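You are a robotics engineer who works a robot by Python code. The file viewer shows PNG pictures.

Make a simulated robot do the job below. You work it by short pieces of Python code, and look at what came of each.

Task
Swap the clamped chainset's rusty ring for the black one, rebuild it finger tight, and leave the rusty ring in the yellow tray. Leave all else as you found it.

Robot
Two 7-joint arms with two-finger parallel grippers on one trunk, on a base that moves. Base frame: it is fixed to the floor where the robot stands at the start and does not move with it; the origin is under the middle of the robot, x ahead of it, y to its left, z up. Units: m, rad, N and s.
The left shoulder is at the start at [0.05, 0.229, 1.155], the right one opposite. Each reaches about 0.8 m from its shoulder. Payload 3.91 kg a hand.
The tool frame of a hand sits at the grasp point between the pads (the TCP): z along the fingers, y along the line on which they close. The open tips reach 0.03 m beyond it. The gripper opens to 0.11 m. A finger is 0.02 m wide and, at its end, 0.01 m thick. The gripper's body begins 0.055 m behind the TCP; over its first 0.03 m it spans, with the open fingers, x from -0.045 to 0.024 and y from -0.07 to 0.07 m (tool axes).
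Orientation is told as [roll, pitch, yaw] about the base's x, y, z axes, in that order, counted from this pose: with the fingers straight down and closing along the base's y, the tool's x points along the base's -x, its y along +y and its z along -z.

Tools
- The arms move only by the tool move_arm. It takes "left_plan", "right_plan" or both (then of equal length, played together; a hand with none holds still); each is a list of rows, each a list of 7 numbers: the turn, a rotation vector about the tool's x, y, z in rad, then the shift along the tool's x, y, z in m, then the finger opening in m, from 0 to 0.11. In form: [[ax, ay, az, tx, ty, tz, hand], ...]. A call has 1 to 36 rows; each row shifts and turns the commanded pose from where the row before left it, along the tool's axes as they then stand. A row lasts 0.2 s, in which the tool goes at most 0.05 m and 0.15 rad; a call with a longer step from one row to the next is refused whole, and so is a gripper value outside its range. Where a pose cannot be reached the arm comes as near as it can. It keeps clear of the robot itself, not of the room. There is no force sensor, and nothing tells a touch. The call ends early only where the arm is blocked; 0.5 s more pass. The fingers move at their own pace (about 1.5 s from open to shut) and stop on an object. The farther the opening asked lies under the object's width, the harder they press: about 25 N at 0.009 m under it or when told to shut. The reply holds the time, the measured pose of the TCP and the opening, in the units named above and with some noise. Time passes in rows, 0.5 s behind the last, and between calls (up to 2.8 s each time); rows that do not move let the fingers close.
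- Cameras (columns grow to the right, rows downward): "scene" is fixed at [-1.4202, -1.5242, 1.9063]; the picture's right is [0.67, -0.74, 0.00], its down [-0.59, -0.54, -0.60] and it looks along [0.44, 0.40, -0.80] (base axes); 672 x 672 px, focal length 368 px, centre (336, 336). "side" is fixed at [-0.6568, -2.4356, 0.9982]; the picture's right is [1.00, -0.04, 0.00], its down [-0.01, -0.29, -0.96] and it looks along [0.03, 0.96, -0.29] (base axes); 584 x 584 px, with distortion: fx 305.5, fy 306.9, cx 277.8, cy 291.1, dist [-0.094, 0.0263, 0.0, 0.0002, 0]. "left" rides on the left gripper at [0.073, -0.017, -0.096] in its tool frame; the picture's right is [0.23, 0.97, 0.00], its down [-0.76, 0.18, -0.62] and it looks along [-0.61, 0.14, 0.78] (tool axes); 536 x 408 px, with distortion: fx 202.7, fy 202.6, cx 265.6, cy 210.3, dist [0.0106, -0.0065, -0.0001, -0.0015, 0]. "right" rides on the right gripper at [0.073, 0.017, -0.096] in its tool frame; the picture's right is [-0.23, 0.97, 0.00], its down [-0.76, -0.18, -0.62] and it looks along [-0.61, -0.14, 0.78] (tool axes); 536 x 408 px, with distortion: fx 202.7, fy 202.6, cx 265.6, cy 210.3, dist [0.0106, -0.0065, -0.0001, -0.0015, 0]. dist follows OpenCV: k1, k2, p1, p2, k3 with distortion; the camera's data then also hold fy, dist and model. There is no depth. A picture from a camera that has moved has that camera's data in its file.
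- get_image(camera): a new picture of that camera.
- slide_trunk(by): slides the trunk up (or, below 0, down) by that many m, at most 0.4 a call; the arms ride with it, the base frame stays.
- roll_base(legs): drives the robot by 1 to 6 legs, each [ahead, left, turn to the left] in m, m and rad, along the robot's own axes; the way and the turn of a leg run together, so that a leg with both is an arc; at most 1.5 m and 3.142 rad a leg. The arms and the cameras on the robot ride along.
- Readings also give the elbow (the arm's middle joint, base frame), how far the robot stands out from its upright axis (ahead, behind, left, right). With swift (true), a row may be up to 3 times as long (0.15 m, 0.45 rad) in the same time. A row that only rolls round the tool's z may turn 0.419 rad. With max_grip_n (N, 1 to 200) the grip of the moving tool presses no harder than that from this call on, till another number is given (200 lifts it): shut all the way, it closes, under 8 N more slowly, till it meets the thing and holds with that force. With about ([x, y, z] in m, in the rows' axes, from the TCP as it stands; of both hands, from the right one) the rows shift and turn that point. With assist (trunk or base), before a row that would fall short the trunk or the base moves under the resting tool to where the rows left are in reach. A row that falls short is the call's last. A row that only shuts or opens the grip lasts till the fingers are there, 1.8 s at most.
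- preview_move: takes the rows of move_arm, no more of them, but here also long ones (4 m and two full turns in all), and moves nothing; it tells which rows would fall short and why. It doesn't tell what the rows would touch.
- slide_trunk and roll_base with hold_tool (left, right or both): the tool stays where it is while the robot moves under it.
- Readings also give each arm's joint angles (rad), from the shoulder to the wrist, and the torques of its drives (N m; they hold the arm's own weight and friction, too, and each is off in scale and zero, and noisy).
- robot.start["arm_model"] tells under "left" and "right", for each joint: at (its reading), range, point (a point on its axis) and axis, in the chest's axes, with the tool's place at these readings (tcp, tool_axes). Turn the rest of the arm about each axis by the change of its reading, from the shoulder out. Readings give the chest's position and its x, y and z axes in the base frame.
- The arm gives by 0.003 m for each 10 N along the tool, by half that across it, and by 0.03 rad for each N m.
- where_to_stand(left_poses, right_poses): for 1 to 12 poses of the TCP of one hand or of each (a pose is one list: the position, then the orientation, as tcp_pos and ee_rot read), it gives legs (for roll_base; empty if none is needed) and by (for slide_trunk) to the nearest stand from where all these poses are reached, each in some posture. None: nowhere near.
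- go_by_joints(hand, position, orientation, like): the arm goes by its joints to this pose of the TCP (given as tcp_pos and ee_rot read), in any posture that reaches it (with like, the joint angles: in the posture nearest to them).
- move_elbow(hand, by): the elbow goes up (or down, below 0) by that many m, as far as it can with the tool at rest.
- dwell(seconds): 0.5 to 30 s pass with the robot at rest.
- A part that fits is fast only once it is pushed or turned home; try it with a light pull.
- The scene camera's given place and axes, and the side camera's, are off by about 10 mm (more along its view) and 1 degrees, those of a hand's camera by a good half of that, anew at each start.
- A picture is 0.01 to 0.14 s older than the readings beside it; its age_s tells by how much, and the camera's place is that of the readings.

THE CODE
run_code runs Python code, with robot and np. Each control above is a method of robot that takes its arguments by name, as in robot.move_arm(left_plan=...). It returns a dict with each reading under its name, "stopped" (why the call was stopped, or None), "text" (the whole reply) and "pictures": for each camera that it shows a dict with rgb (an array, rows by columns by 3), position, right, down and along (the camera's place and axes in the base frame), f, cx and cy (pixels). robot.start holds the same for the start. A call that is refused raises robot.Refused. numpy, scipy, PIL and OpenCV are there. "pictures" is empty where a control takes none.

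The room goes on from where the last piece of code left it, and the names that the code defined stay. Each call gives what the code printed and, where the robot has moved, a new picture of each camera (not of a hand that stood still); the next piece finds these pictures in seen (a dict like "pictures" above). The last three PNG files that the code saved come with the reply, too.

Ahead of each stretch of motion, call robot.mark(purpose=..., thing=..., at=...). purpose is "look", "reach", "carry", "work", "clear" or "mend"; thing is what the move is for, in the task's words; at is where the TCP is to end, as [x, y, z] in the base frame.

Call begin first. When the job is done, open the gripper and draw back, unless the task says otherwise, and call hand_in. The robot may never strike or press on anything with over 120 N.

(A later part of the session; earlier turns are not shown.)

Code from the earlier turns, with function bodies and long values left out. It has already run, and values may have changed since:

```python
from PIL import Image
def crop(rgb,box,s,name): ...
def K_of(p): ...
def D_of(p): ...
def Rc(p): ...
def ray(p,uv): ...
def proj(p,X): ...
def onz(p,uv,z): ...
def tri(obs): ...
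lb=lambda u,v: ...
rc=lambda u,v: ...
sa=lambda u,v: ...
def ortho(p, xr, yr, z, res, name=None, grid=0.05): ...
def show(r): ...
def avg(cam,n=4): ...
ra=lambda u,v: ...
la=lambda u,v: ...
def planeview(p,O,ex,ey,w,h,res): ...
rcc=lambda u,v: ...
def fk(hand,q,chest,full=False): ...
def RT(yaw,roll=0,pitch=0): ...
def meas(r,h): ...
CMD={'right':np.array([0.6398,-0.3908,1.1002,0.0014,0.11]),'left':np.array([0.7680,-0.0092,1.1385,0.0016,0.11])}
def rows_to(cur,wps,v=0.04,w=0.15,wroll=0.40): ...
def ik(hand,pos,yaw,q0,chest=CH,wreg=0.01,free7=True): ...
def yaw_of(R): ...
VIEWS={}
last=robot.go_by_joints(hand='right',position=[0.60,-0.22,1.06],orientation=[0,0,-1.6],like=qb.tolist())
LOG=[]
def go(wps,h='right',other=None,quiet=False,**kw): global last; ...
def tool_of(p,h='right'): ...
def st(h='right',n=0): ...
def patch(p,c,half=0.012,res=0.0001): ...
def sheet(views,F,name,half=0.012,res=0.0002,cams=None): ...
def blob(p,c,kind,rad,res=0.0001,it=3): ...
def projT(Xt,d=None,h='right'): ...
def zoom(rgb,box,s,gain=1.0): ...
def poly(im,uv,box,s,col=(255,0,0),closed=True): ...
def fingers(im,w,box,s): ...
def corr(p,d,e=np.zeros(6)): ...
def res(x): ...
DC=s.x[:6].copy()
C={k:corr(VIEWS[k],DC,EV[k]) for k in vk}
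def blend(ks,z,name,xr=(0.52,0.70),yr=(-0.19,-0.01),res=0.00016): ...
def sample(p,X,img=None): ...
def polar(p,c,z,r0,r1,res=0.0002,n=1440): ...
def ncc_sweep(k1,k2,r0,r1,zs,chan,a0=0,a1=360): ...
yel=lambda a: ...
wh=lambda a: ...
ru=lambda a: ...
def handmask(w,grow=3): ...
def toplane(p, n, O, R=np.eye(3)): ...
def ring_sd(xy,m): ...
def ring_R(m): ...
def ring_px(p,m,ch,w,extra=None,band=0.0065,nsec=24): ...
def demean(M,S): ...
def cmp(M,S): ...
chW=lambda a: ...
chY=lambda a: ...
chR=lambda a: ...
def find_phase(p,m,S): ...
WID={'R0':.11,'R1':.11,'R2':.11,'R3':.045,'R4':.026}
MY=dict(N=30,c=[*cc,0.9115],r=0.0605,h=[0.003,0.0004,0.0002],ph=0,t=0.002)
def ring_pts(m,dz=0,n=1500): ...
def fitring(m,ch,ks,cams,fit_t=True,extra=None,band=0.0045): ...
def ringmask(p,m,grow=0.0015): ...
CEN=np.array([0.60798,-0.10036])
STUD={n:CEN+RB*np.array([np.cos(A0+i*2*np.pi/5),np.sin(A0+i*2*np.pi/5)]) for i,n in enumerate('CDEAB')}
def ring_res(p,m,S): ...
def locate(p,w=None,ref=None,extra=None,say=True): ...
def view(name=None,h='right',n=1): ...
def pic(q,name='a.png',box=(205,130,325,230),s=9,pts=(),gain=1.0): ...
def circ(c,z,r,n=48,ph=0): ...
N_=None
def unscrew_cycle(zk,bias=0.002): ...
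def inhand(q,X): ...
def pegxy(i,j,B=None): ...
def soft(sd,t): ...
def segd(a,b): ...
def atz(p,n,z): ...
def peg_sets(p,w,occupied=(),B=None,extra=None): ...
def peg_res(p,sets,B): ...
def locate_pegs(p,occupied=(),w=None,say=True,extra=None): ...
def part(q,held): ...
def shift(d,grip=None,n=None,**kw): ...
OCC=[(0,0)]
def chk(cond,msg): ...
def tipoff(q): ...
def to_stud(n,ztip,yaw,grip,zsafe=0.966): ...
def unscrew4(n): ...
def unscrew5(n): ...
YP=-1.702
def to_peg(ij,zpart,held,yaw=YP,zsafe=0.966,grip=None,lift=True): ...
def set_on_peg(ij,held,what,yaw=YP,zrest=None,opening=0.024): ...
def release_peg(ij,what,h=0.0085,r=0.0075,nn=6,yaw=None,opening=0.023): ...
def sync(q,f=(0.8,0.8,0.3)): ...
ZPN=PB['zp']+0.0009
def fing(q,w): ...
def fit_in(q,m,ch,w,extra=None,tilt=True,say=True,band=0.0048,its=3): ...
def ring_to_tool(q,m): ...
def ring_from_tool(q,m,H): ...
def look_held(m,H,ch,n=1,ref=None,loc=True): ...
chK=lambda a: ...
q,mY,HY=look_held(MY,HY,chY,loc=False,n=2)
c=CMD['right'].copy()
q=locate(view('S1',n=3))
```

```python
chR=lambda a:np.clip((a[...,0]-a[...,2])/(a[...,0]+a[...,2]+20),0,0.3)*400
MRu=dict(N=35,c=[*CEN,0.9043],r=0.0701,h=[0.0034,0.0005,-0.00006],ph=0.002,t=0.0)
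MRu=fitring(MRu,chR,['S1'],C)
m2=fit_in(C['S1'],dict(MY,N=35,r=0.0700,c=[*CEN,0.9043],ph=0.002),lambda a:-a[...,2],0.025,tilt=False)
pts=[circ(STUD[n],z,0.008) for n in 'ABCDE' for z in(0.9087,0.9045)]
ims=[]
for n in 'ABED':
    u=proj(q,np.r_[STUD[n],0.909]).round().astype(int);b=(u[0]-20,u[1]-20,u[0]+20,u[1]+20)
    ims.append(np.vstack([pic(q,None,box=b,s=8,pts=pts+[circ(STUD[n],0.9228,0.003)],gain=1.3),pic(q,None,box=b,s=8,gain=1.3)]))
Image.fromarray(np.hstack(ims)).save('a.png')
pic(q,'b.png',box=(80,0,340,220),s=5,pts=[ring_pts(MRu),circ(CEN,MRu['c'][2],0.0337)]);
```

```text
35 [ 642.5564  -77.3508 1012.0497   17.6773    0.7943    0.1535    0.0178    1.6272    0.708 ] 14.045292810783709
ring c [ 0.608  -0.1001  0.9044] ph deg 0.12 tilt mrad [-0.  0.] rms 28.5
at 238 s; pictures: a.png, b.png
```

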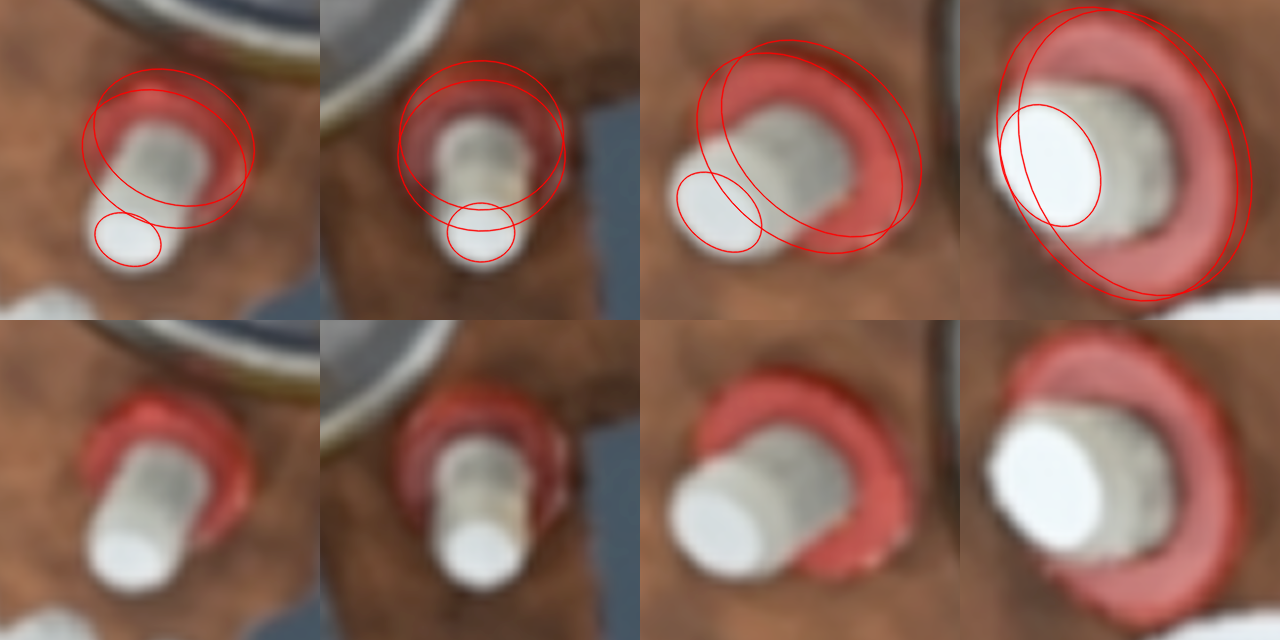

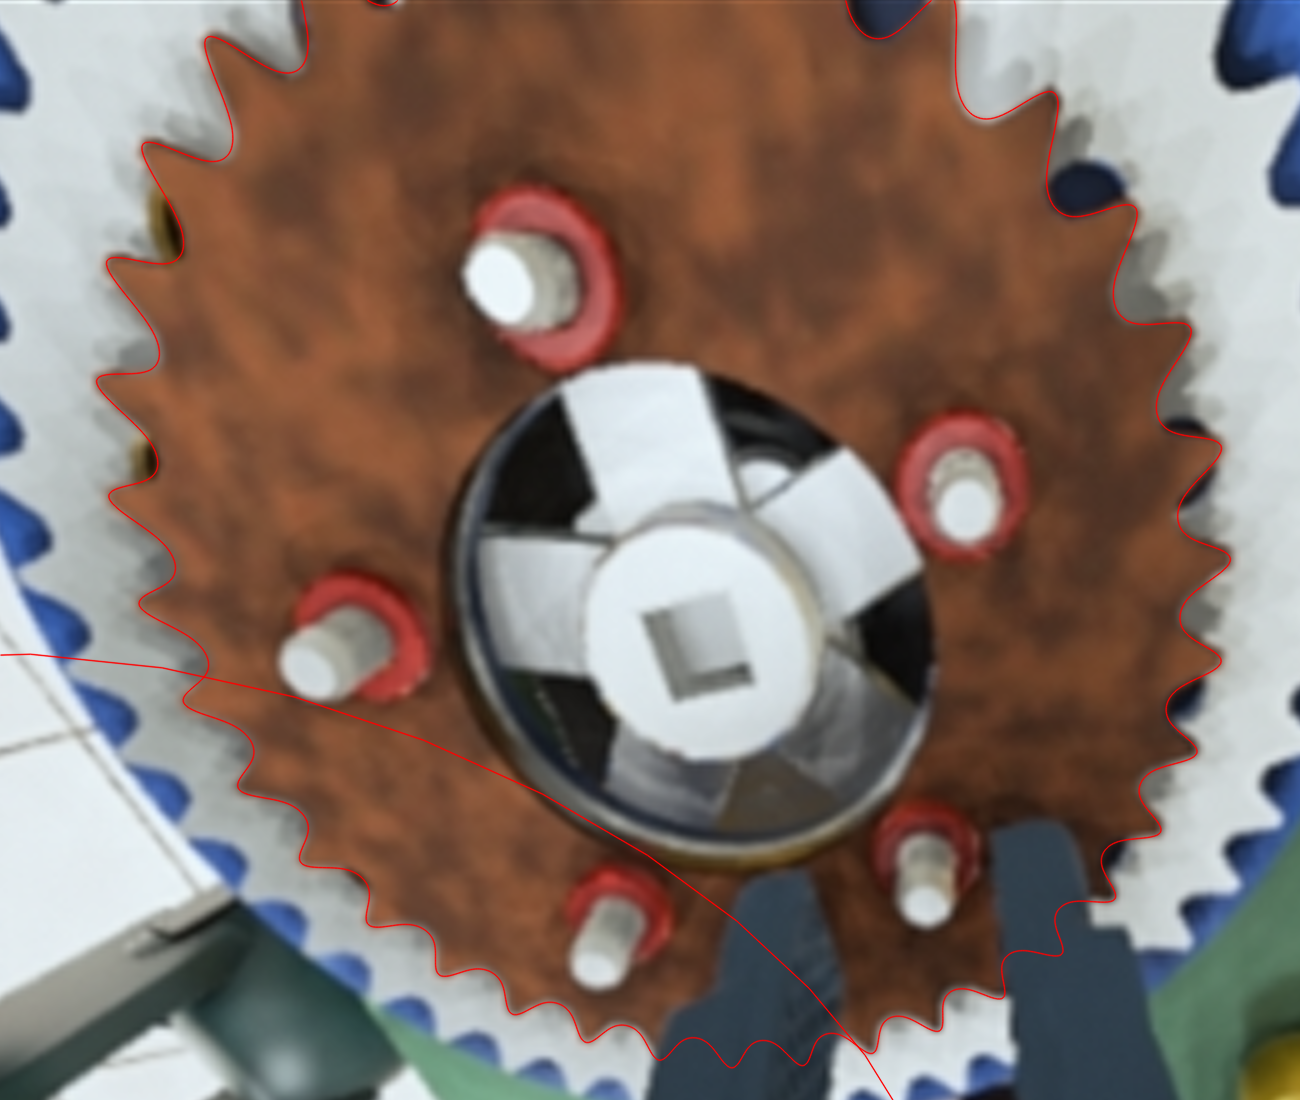

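```python
MRu=dict(MY,N=35,r=0.0700,c=[*CEN,0.9044],ph=0.002)
ZS=0.9047  # underside of an upper spacer
def spacer_grip(n,q):
    d=np.r_[STUD[n],ZS+0.0004]-q['tip'];c=CMD['right']
    go([[*(c[:3]+d),N_,0.022,{'n':max(2,int(abs(d[2])/0.005)+1)}],[N_,N_,N_,N_,0.0,{'n':1}]],quiet=True)
    q=locate(view());held=inhand(q,[*STUD[n],ZS]);print('held',held*1e3,'grip',last['right_grip_width'],last['right_joint torques'])
    pic(q,'a.png',box=(235,150,295,210),s=8,pts=[circ(STUD[n],ZS+0.004,0.008)],gain=1.3)
    return q,held
d=np.r_[STUD['B'],0.9080]-q['tip'];shift(d,n=3,quiet=True)
q=locate(view())
q,held=spacer_grip('B',q)
```

```text
tip [ 0.6288 -0.1381  0.9088] e [-0.5  0.8  0.8 -0.8  4.2 -1.9] rms 16.3 6974 tip-cmd mm [-1.4 -0.7  1.7] rot [2.6 3.6 2.3]
tip [ 0.629  -0.138   0.9056] e [ 0.9 -0.4  0.6 -0.1  2.8 -1. ] rms 17.9 7246 tip-cmd mm [-0.8 -0.6  2.1] rot [2.1 2.8 2.5]
held [-0.1775 -0.5577 30.8529] grip 0.0152 [12.45, -0.51, 4.99, -0.8, -0.09, -0.12, -0.04]
at 240 s; pictures: scene, right, side, a.png
```

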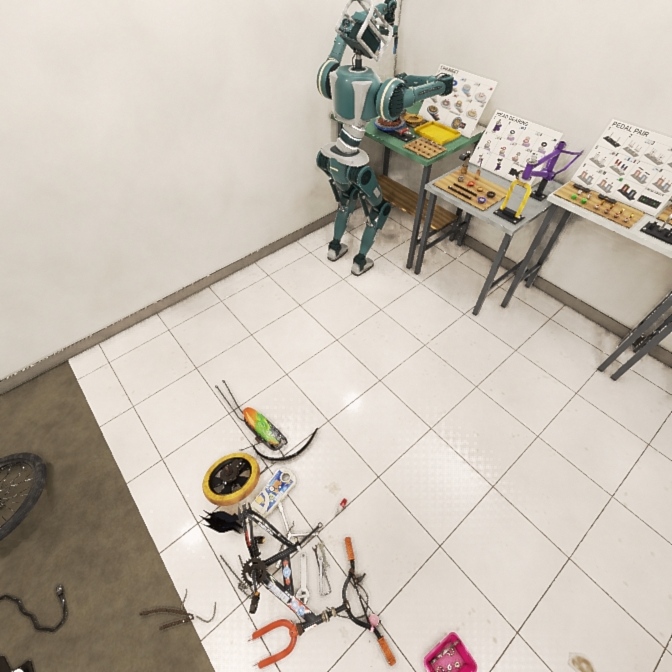

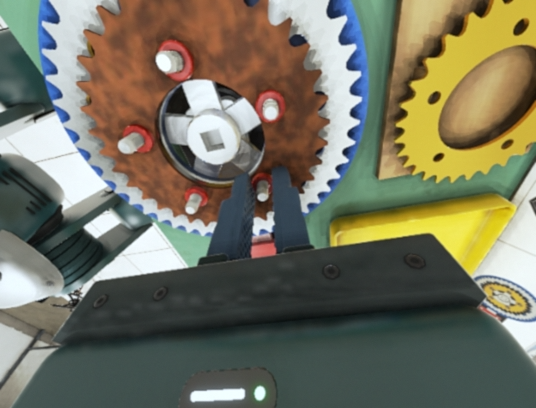

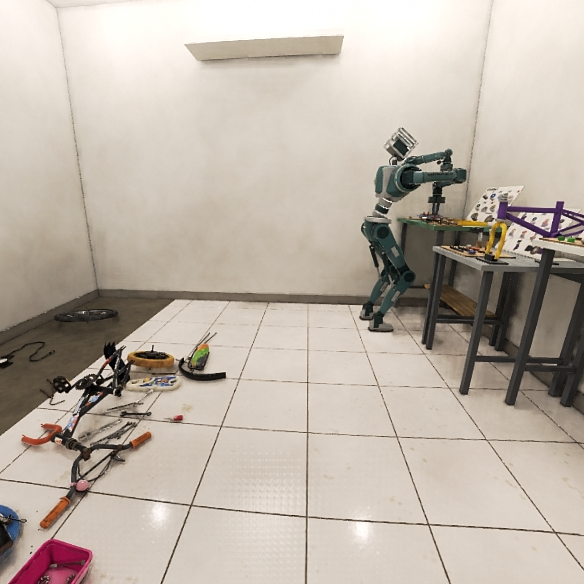

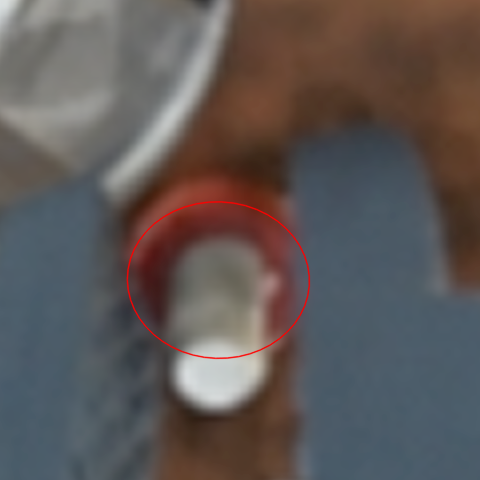

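```python
chRu=lambda a:-a[...,2]
OCCL=[MRu]
_locate0=locate
def locate(p,w=None,ref=None,extra=None,say=True):
    q0=corr(p,DC)
    for m in OCCL:
        k=ringmask(q0,m,0.002);extra=k if extra is None else(extra|k)
    return _locate0(p,w,ref,extra,say)
q=locate(VIEWS[list(VIEWS)[-1]]);held=inhand(q,[*STUD['B'],ZS]);print(held*1e3);held[1]=-0.00015
sync(q,(0.5,0.5,0.5))
def spacer_to_peg(ij,held,what):
    robot.mark(purpose='carry',thing=what+' to the peg board',at=[*pegxy(*ij),0.895])
    c=CMD['right'].copy();xy=pegxy(*ij)-(RT(YP)@held)[:2];z=0.8705+held[2];a=(c[1]+0.275)/(c[1]-xy[1])
    go([[N_,N_,0.958,N_,N_,{'n':5}],[N_,N_,0.965,N_,N_,{'n':1}],[*(c[:2]+(xy-c[:2])*a),0.960,YP,N_,{'v':0.04}],[*xy,z+0.012,YP,N_,{'v':0.035}],[*xy,z,YP,N_,{'n':2}]],quiet=True)
    q=locate_pegs(view(),OCC);print('grip',last['right_grip_width'],last['right_joint angles'])
    X=part(q,held);print('  part-peg',(X-np.r_[pegxy(*ij),ZPN])*1e3)
    pic(q,'b.png',box=(235,150,295,210),s=8,pts=[circ(X[:2],X[2]+0.004,0.008),circ(X[:2],X[2]+0.004,0.0043)],gain=1.3)
    return q
q=spacer_to_peg((1,0),held,'first spacer')
```

```text
tip [ 0.629  -0.138   0.9056] e [ 0.9 -0.4  0.6 -0.1  2.8 -1. ] rms 17.9 7246 tip-cmd mm [-0.8 -0.6  2.1] rot [2.1 2.8 2.5]
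[-0.1775 -0.5577 30.8529]
tip [ 0.5578 -0.3385  0.8705] e [ 0.2 -0.9 -0.5  0.4 -1.6  0.5] rms 7.0 9 tip-cmd mm [-0.8  0.  -0.8] rot [ 2.7 -1.7  5.1]
grip 0.0151 [1.562, 1.197, -1.833, 2.409, -1.775, 1.393, -0.213]
  part-peg [-0.8072  0.0147  5.0794]
at 243 s; pictures: scene, right, side, b.png
```

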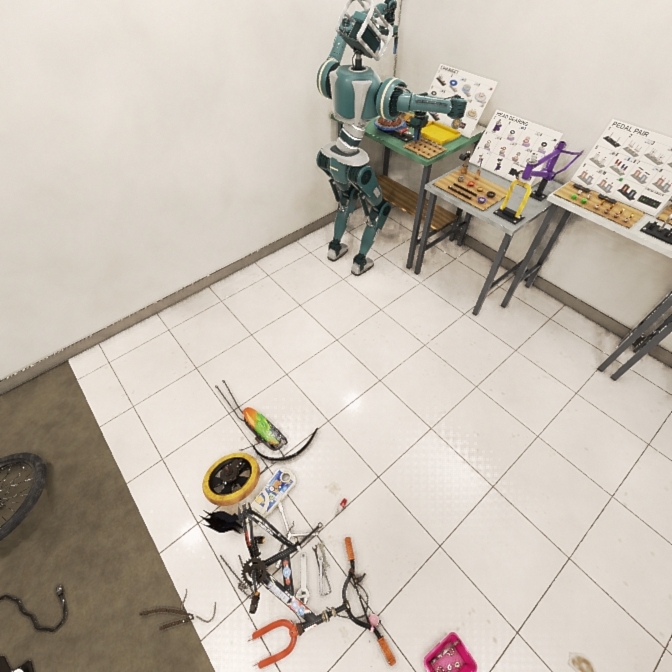

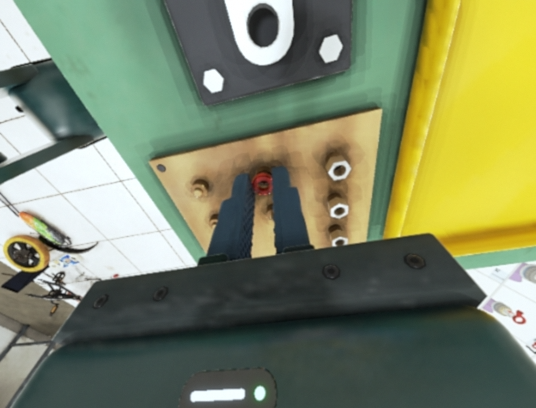

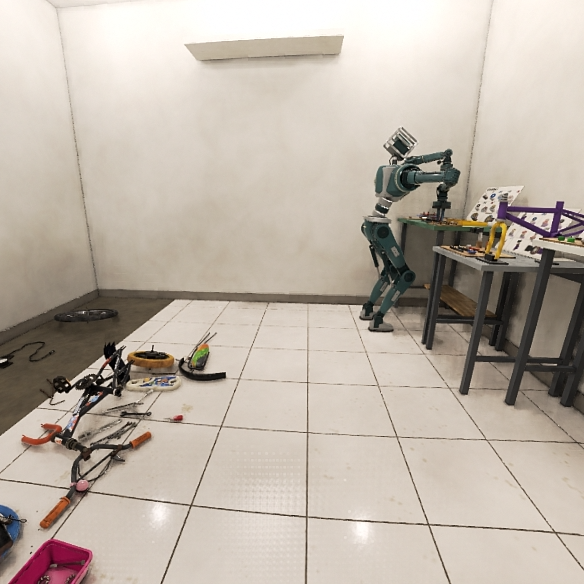

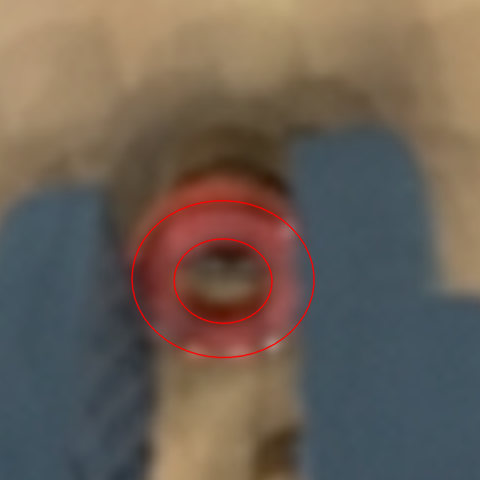

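```python
def spacer_down(ij,held,q,what):
    T=np.r_[pegxy(*ij),ZPN];d=T-part(q,held)
    chk(np.abs(d[:2]).max()<0.004 and -0.011<d[2]<-0.002,'peg hover')
    if np.hypot(*d[:2])>0.0012:
        shift(np.r_[d[:2],min(0,d[2]+0.0035)],n=1,quiet=True)
        q=locate_pegs(view(),OCC);d=T-part(q,held);print('  part-peg',-d*1e3)
    d[:2]*=0.85;shift(d+[0,0,-0.0005],n=2,quiet=True)
    q=locate_pegs(view(),OCC);d=T-part(q,held);print('  part-peg',-d*1e3,last['right_joint torques'])
    pic(q,'b.png',box=(235,150,295,210),s=8,gain=1.3)
    chk(np.hypot(*d[:2])<0.0011 and d[2]>-0.0011,'not down')
    return release_peg(ij,what,h=0.005,r=0.008,nn=48,opening=0.024)
q=spacer_down((1,0),held,q,'first spacer')
```

```text
tip [ 0.5595 -0.3386  0.8655] e [ 0.8  0.6 -0.   0.8 -1.8  1.5] rms 7.1 9 tip-cmd mm [ 0.2 -0.1 -0.2] rot [ 3.1 -1.3  4.7]
  part-peg [ 0.8432 -0.0835  0.0542] [7.88, -0.54, 4.24, 0.44, 0.05, 0.0, -0.03]
tip [ 0.5591 -0.3387  0.8826] e [-0.1  0.3  0.8  2.2 -3.3 -0.6] rms 6.3 10 tip-cmd mm [-0.3 -0.2 -0.4] rot [ 5.1 -3.9  4.7]
at 245 s; pictures: scene, right, side, b.png, c.png
```

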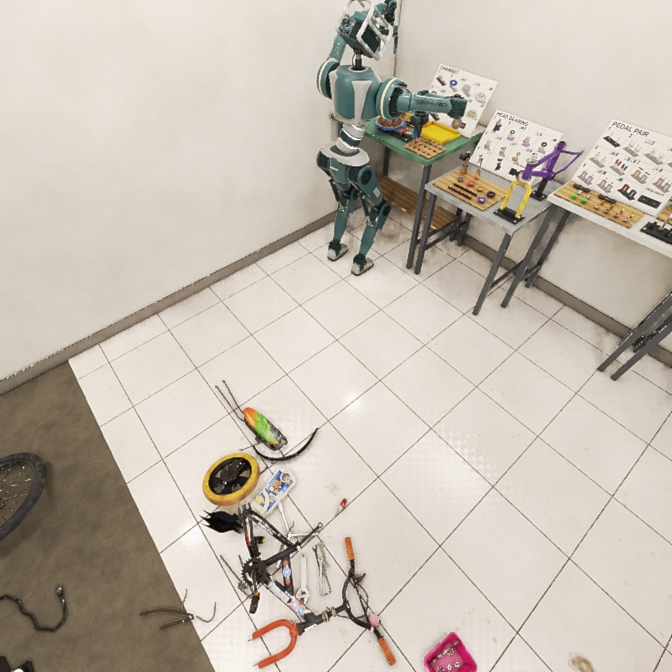

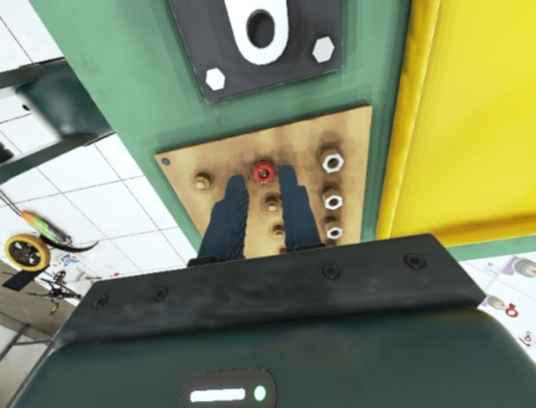

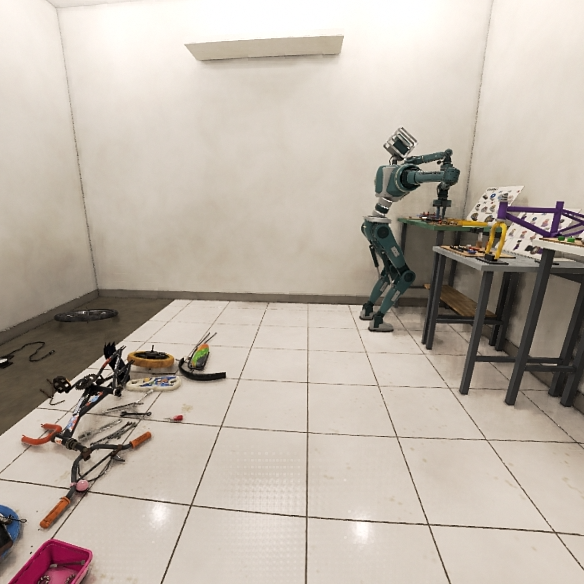

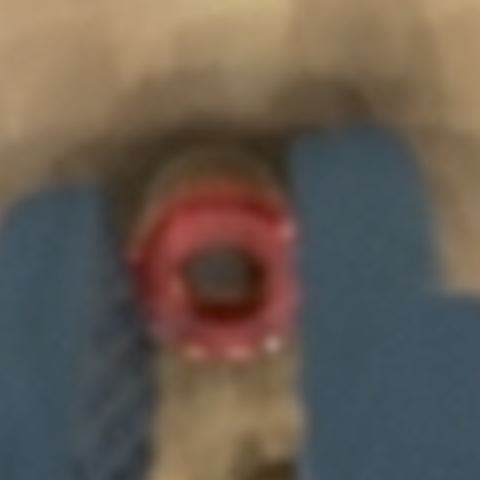

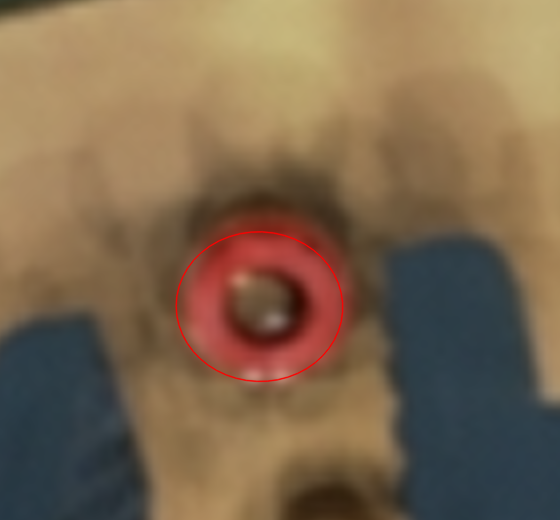

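```python
def spacer_down(ij,held,q,what):
    T=np.r_[pegxy(*ij),ZPN];d=T-part(q,held)
    chk(np.abs(d[:2]).max()<0.004 and -0.011<d[2]<-0.002,'peg hover')
    if np.hypot(*d[:2])>0.0014:
        shift(np.r_[d[:2]*0.7,min(0,d[2]+0.0035)],n=1,quiet=True)
        q=locate_pegs(view(),OCC);d=T-part(q,held);print('  part-peg',-d*1e3)
    d[:2]*=0.55;shift(d+[0,0,-0.0005],n=2,quiet=True)
    q=locate_pegs(view(),OCC);d=T-part(q,held);print('  part-peg',-d*1e3,last['right_joint torques'])
    pic(q,'b.png',box=(235,150,295,210),s=8,gain=1.3)
    chk(np.hypot(*d[:2])<0.0011 and d[2]>-0.0011,'not down')
    return release_peg(ij,what,h=0.005,r=0.008,nn=48,opening=0.024)
def spacer_grip(n,q):
    d=np.r_[STUD[n],ZS+0.0003]-q['tip'];c=CMD['right'];d[:2]*=0.6
    go([[*(c[:3]+d),N_,0.022,{'n':2}],[N_,N_,N_,N_,0.0,{'n':1}]],quiet=True)
    q=locate(view());held=inhand(q,[*STUD[n],ZS]);print('held',held*1e3,'grip',last['right_grip_width'],last['right_joint torques'])
    pic(q,'a.png',box=(235,150,295,210),s=8,pts=[circ(STUD[n],ZS+0.004,0.008)],gain=1.3)
    chk(abs(last['right_grip_width']-0.0152)<0.0008 and held[2]<0.0320 and abs(held[0])<0.002,'spacer grip');held[1]=-0.00015
    return q,held
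def spacer_off(n,ij,what):
    robot.mark(purpose='reach',thing=what,at=[*STUD[n],0.935])
    to_stud(n,0.9085,YP,0.024)
    q=locate(view());chk(np.abs(q['tip'][:2]-STUD[n]).max()<0.003,'off')
    q,held=spacer_grip(n,q)
    q=spacer_to_peg(ij,held,what)
    chk(abs(last['right_grip_width']-0.0152)<0.0008,'lost')
    return spacer_down(ij,held,q,what)
q=spacer_off('A',(1,1),'second spacer')
```

```text
tip [ 0.5788 -0.1315  0.9062] e [ 2.  -1.2 -1.1 -1.4  3.  -0.4] rms 10.1 6893 tip-cmd mm [ 0.4 -0.1 -2.3] rot [1.7 4.  2.5]
tip [ 0.578  -0.1307  0.9062] e [ 0.9  0.  -0.4 -1.2  2.6 -2.5] rms 10.9 6901 tip-cmd mm [-0.1  0.7 -1.1] rot [2.  2.8 2.4]
held [-0.6957  0.4786 31.5294] grip 0.0147 [11.7, -0.49, 4.86, -0.15, -0.06, -0.06, -0.07]
tip [ 0.5526 -0.3735  0.8711] e [ 0.7 -0.2  0.3  0.3 -0.8 -0.2] rms 7.3 12 tip-cmd mm [-1.3  0.2 -1. ] rot [ 2.4 -0.7  2.9]
grip 0.0147 [1.536, 1.342, -1.812, 2.412, -1.784, 1.393, -0.353]
  part-peg [-1.3318  0.2455  4.9094]
tip [ 0.5547 -0.373   0.8663] e [-0.8  0.9  0.6  1.2  1.  -1.2] rms 7.0 12 tip-cmd mm [ 0.   0.8 -0.3] rot [3.9 1.4 3.7]
  part-peg [0.7364 0.691  0.1772] [6.37, -0.33, 4.03, 0.42, -0.08, -0.05, 0.02]
tip [ 0.5534 -0.3739  0.883 ] e [ 0.3  0.3 -0.3  0.8 -2.3 -0.5] rms 6.7 12 tip-cmd mm [-1.3 -0.1  0. ] rot [ 5.9 -2.7  2.6]
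at 254 s; pictures: scene, right, side, a.png, b.png, c.png
```

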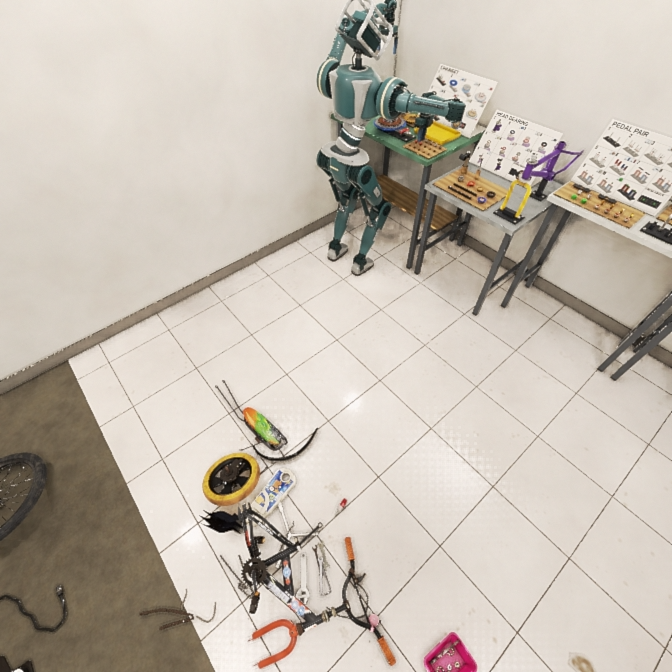

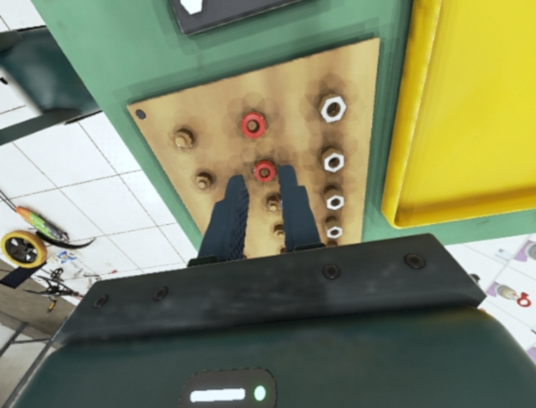

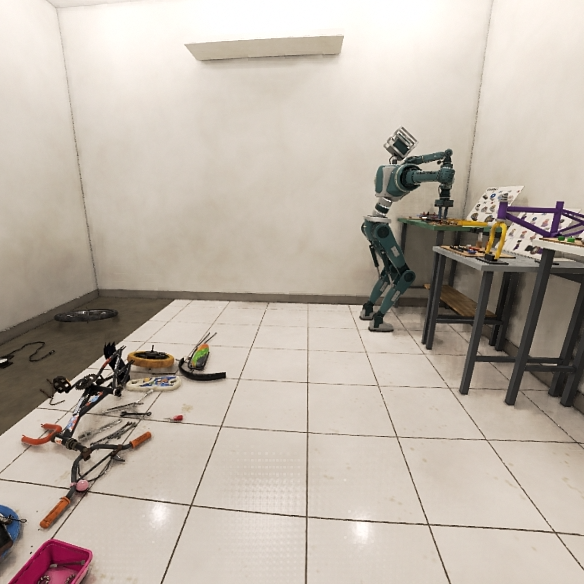

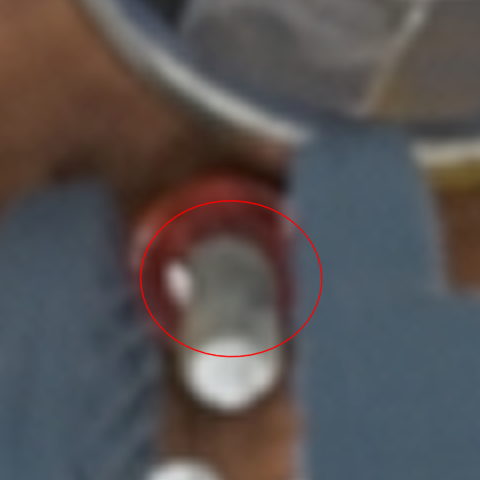

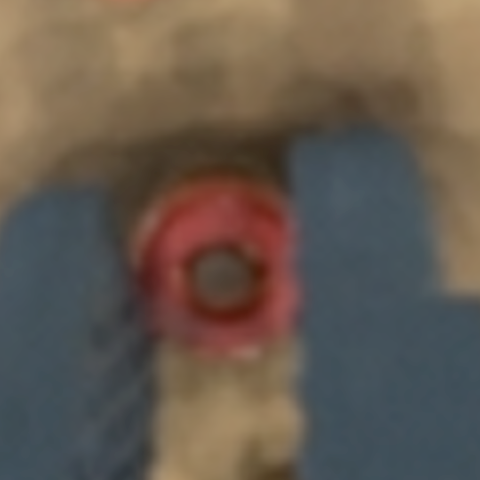

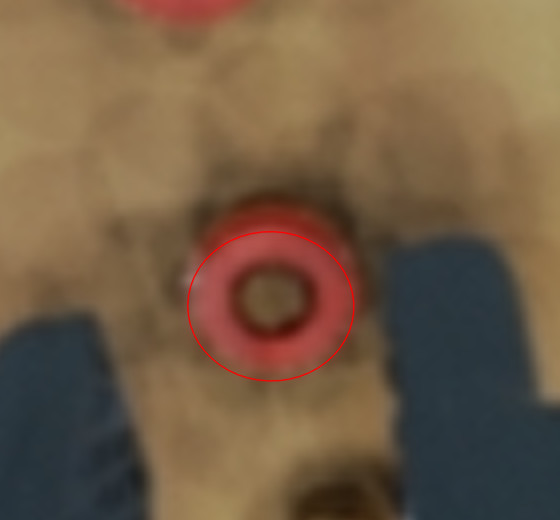

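```python
import inspect
def spacer_down(ij,held,q,what):
    T=np.r_[pegxy(*ij),ZPN];d=T-part(q,held)
    chk(np.abs(d[:2]).max()<0.004 and -0.011<d[2]<-0.002,'peg hover')
    if np.hypot(*d[:2])>0.0016:
        shift(np.r_[d[:2]*0.6,min(0,d[2]+0.0035)],n=1,quiet=True)
        q=locate_pegs(view(),OCC);d=T-part(q,held);print('  part-peg',-d*1e3)
    d[:2]*=0.4;shift(d+[0,0,-0.0005],n=2,quiet=True)
    q=locate_pegs(view(),OCC);d=T-part(q,held);print('  part-peg',-d*1e3,last['right_joint torques'])
    pic(q,'b.png',box=(235,150,295,210),s=8,gain=1.3)
    chk(np.hypot(*d[:2])<0.0012 and d[2]>-0.0011,'not down')
    return release_peg(ij,what,h=0.005,r=0.008,nn=48,opening=0.024)
def spacer_grip(n,q):
    d=np.r_[STUD[n],ZS-0.0002]-q['tip'];c=CMD['right'];d[:2]*=0.5
    go([[*(c[:3]+d),N_,0.022,{'n':2}],[N_,N_,N_,N_,0.0,{'n':1}]],quiet=True)
    q=locate(view());held=inhand(q,[*STUD[n],ZS]);print('held',held*1e3,'grip',last['right_grip_width'],last['right_joint torques'])
    pic(q,'a.png',box=(235,150,295,210),s=8,pts=[circ(STUD[n],ZS+0.004,0.008)],gain=1.3)
    chk(abs(last['right_grip_width']-0.0152)<0.0008 and held[2]<0.0320 and abs(held[0])<0.002,'spacer grip');held[1]=-0.00015
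    return q,held
def spacer_off(n,ij,what):
    robot.mark(purpose='reach',thing=what,at=[*STUD[n],0.935])
    to_stud(n,0.9110,YP,0.024)
    q=locate(view());chk(np.abs(q['tip'][:2]-STUD[n]).max()<0.003,'off')
    q,held=spacer_grip(n,q)
    q=spacer_to_peg(ij,held,what)
    chk(abs(last['right_grip_width']-0.0152)<0.0008,'lost')
    return spacer_down(ij,held,q,what)
q=spacer_off('E',(1,2),'third spacer')
```

```text
tip [ 0.5686 -0.082   0.9111] e [ 1.5 -0.9 -0.2 -0.9  0.4 -3.5] rms 11.8 9627 tip-cmd mm [-0.7 -0.2  0.1] rot [1.7 3.2 2.4]
tip [ 0.5692 -0.0819  0.9055] e [ 0.5 -0.8 -0.3 -1.9  2.5 -2.3] rms 12.1 10344 tip-cmd mm [-0.4 -0.2  1.1] rot [0.1 3.1 1.9]
held [ 0.1312  0.0494 30.7969] grip 0.0149 [11.07, -0.23, 4.61, -0.6, -0.09, 0.01, -0.07]
tip [ 0.5485 -0.4094  0.87  ] e [ 0.5 -0.1  1.   2.2 -1.6 -1.2] rms 6.6 12 tip-cmd mm [-0.6  0.9 -1.3] rot [ 3.8 -0.3  2.4]
grip 0.0148 [1.525, 1.475, -1.808, 2.393, -1.784, 1.382, -0.503]
  part-peg [-0.5837  0.8772  4.5565]
tip [ 0.5486 -0.4093  0.8655] e [ 1.7 -0.1  0.3  1.7 -2.   0.5] rms 7.2 12 tip-cmd mm [-0.8  1.3 -0.7] rot [ 4.  -0.3  3.5]
  part-peg [-0.5172  0.9907  0.0884] [5.55, 0.16, 4.21, 0.58, -0.03, -0.09, -0.02]
tip [ 0.5491 -0.4101  0.8835] e [ 0.8 -0.5  1.2  1.2 -2.  -0.3] rms 7.3 12 tip-cmd mm [-0.3  0.5  0.5] rot [ 3.7 -2.   4.3]
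at 264 s; pictures: scene, right, side, a.png, b.png, c.png
```

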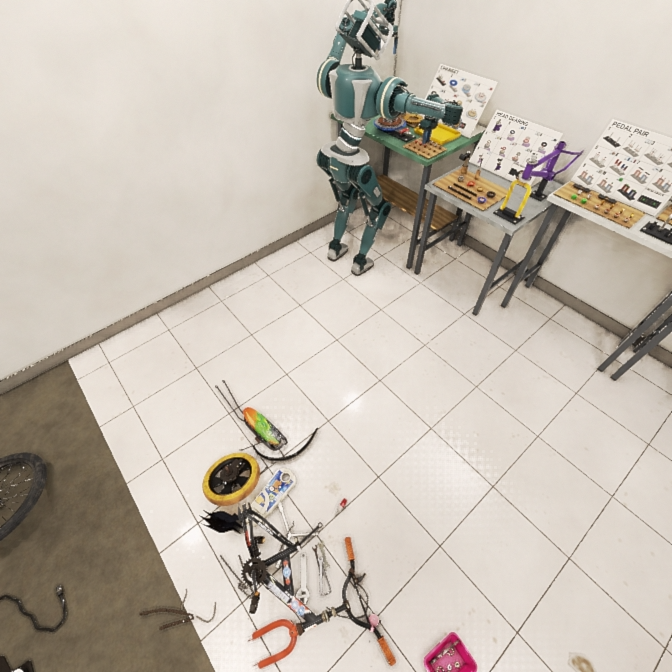

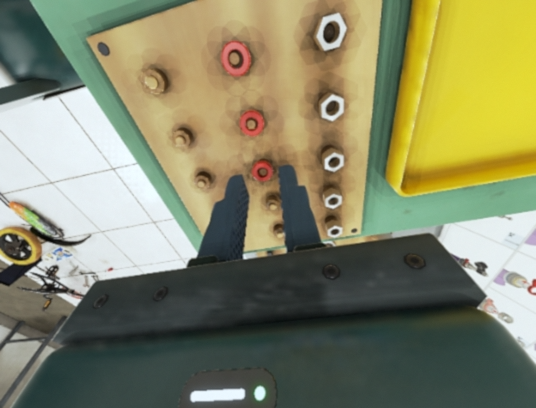

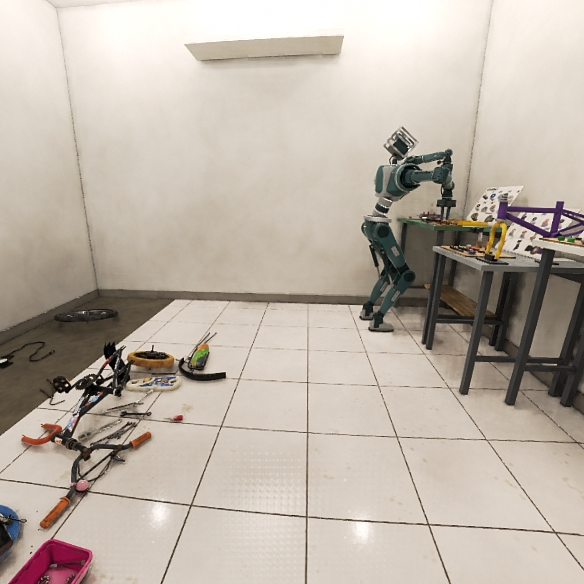

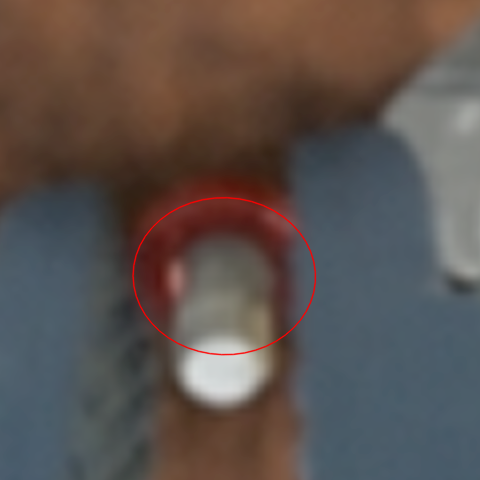

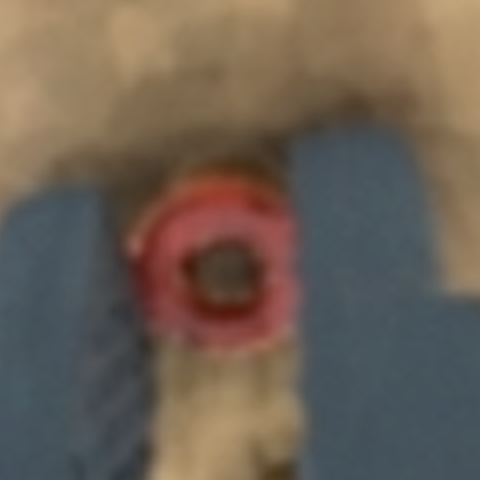

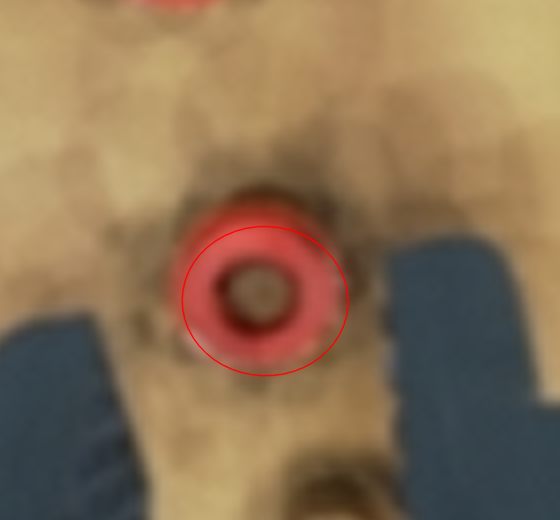

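```python
rows,_=rows_to(CMD['right'],[[*pegxy(1,3),0.895,YP,N_],[*pegxy(1,4),0.895,YP,N_],[*STUD['C'],0.96,YP,N_]])
print(robot.preview_move(right_plan=rows)['text'])
print([ (np.round(e_[:2],3).tolist(),r_['right_joint angles']) for e_,r_ in LOG if e_[1]<-0.48][-2:])
def spacer_down(ij,held,q,what):
    T=np.r_[pegxy(*ij),ZPN];d=T-part(q,held)
    chk(np.abs(d[:2]).max()<0.004 and -0.011<d[2]<-0.002,'peg hover')
    if np.hypot(*d[:2])>0.0016:
        shift(np.r_[d[:2]*0.6,min(0,d[2]+0.0035)],n=1,quiet=True)
        q=locate_pegs(view(),OCC);d=T-part(q,held);print('  part-peg',-d*1e3)
    d[:2]*=0.65;shift(d+[0,0,-0.0005],n=2,quiet=True)
    q=locate_pegs(view(),OCC);d=T-part(q,held);print('  part-peg',-d*1e3,last['right_joint torques'])
    pic(q,'b.png',box=(235,150,295,210),s=8,gain=1.3)
    chk(np.hypot(*d[:2])<0.0013 and d[2]>-0.0011,'not down')
    return release_peg(ij,what,h=0.005,r=0.008,nn=48,opening=0.024)
q=spacer_off('D',(1,3),'fourth spacer')
```

```text
every row is in reach
[([0.592, -0.489], [1.484, 1.543, -1.728, 2.131, -1.707, 1.368, -0.836]), ([0.592, -0.489], [1.506, 1.559, -1.695, 2.145, -1.679, 1.412, -0.843])]
tip [ 0.614  -0.0572  0.9092] e [ 0.1 -1.8 -1.6 -2.2  1.7 -1. ] rms 13.9 5509 tip-cmd mm [ 0.3  0.6 -1.8] rot [1.  3.1 1.7]
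tip [ 0.6134 -0.0579  0.9054] e [ 0.5 -0.8 -0.8 -0.9  2.  -1.1] rms 12.2 5839 tip-cmd mm [-0.1  0.2 -0.9] rot [0.9 2.1 1.8]
held [ 0.1451  0.2478 30.6688] grip 0.0152 [12.72, 0.76, 4.84, -0.6, -0.09, 0.12, -0.07]
tip [ 0.5446 -0.4454  0.8722] e [-0.5 -0.8 -0.1  0.4  2.4 -0.6] rms 7.4 12 tip-cmd mm [0.2 0.6 1. ] rot [1.5 1.  2.9]
grip 0.0151 [1.573, 1.599, -1.822, 2.363, -1.752, 1.395, -0.661]
  part-peg [0.226  0.6135 6.8753]
tip [ 0.5448 -0.4455  0.8653] e [ 1.4 -0.3  0.   4.1  1.4  0. ] rms 8.4 12 tip-cmd mm [0.6 0.9 1.6] rot [5.3 0.8 3.3]
  part-peg [0.4237 0.5111 0.0601] [4.55, -0.2, 3.92, -0.04, -0.1, -0.09, -0.09]
tip [ 0.5438 -0.4466  0.8836] e [-1.1 -0.4 -0.  -0.4 -4.9  0.1] rms 7.6 13 tip-cmd mm [-0.4 -0.1  0.6] rot [ 2.8 -5.1  4.2]
at 275 s; pictures: scene, right, side, a.png, b.png, c.png
```

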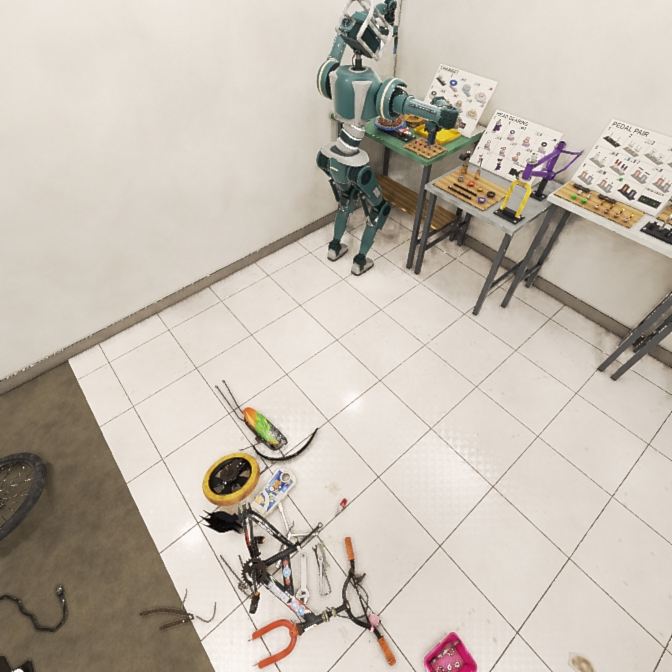

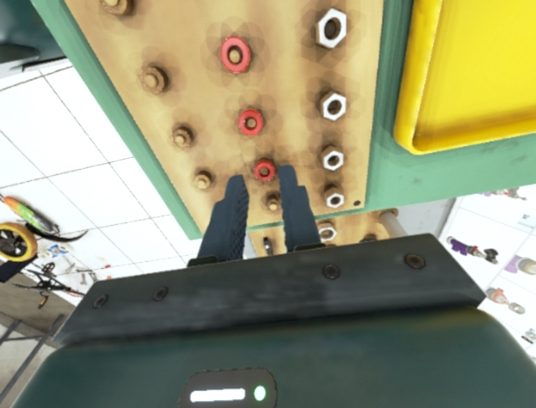

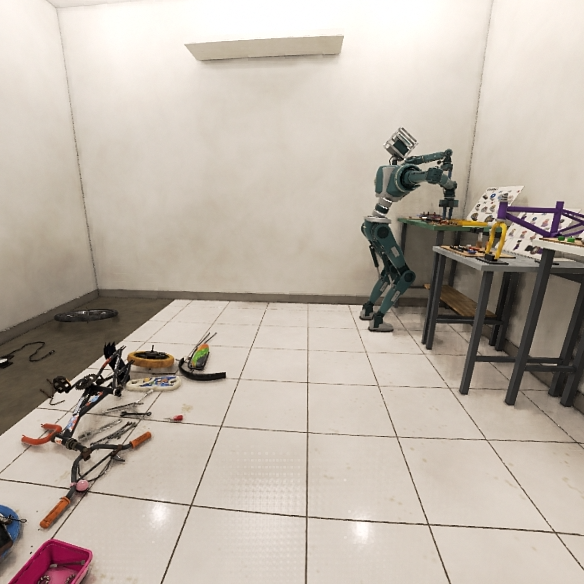

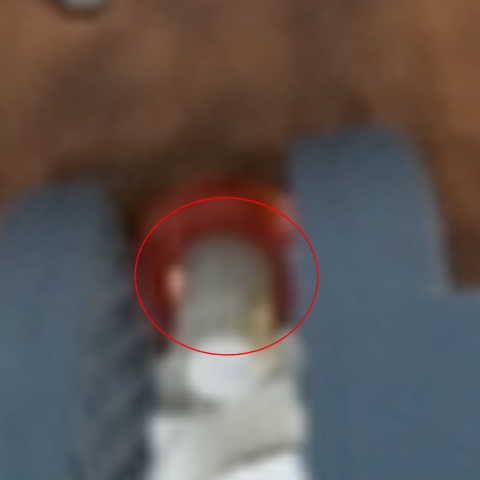

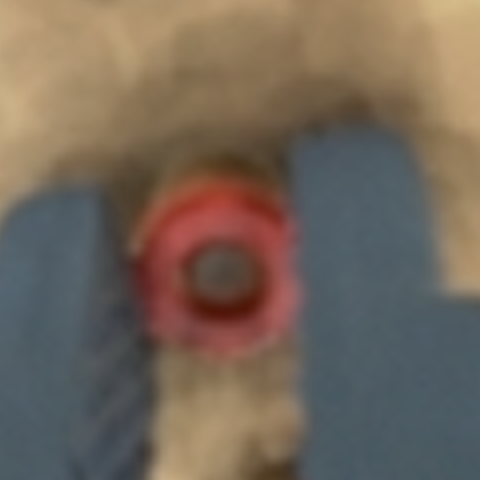

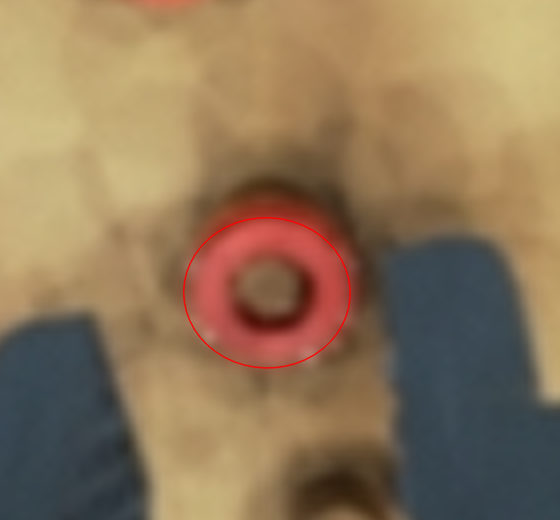

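```python
q=spacer_off('C',(1,4),'fifth spacer')
```

```text
tip [ 0.6504 -0.0918  0.9112] e [ 0.  -0.6  0.2 -1.9  3.7 -2.1] rms 12.9 7281 tip-cmd mm [0.2 0.8 0.2] rot [0.6 2.9 1.9]
tip [ 0.6496 -0.0923  0.9055] e [ 1.  -0.5  0.2 -3.   1.5 -2.7] rms 14.1 7958 tip-cmd mm [-0.4  0.7  1.2] rot [1.3 1.1 2.7]
held [-0.2235  0.571  30.7934] grip 0.015 [12.96, 0.04, 4.98, -0.83, 0.0, -0.08, -0.05]
tip [ 0.5403 -0.4806  0.8729] e [ 0.7 -0.7  0.3  3.9  3.1  0. ] rms 8.5 11 tip-cmd mm [0.6 0.8 1.6] rot [5.9 2.3 3. ]
grip 0.015 [1.573, 1.696, -1.819, 2.311, -1.738, 1.388, -0.812]
  part-peg [0.6249 0.8382 7.494 ]
tip [ 0.5394 -0.4816  0.8654] e [ 0.4 -0.2 -0.5  3.5  4.1 -2. ] rms 8.0 11 tip-cmd mm [0.1 0.3 2.1] rot [5.  4.  2.4]
  part-peg [-0.3394 -0.2328  0.0011] [3.5, -0.2, 3.89, 0.58, -0.11, -0.27, -0.02]
tip [ 0.5397 -0.4818  0.8833] e [ 1.8 -0.3  0.2  1.9  4.1  0.4] rms 7.1 11 tip-cmd mm [0.4 0.1 0.3] rot [4.7 2.8 3.6]
at 286 s; pictures: scene, right, side, a.png, b.png, c.png
```

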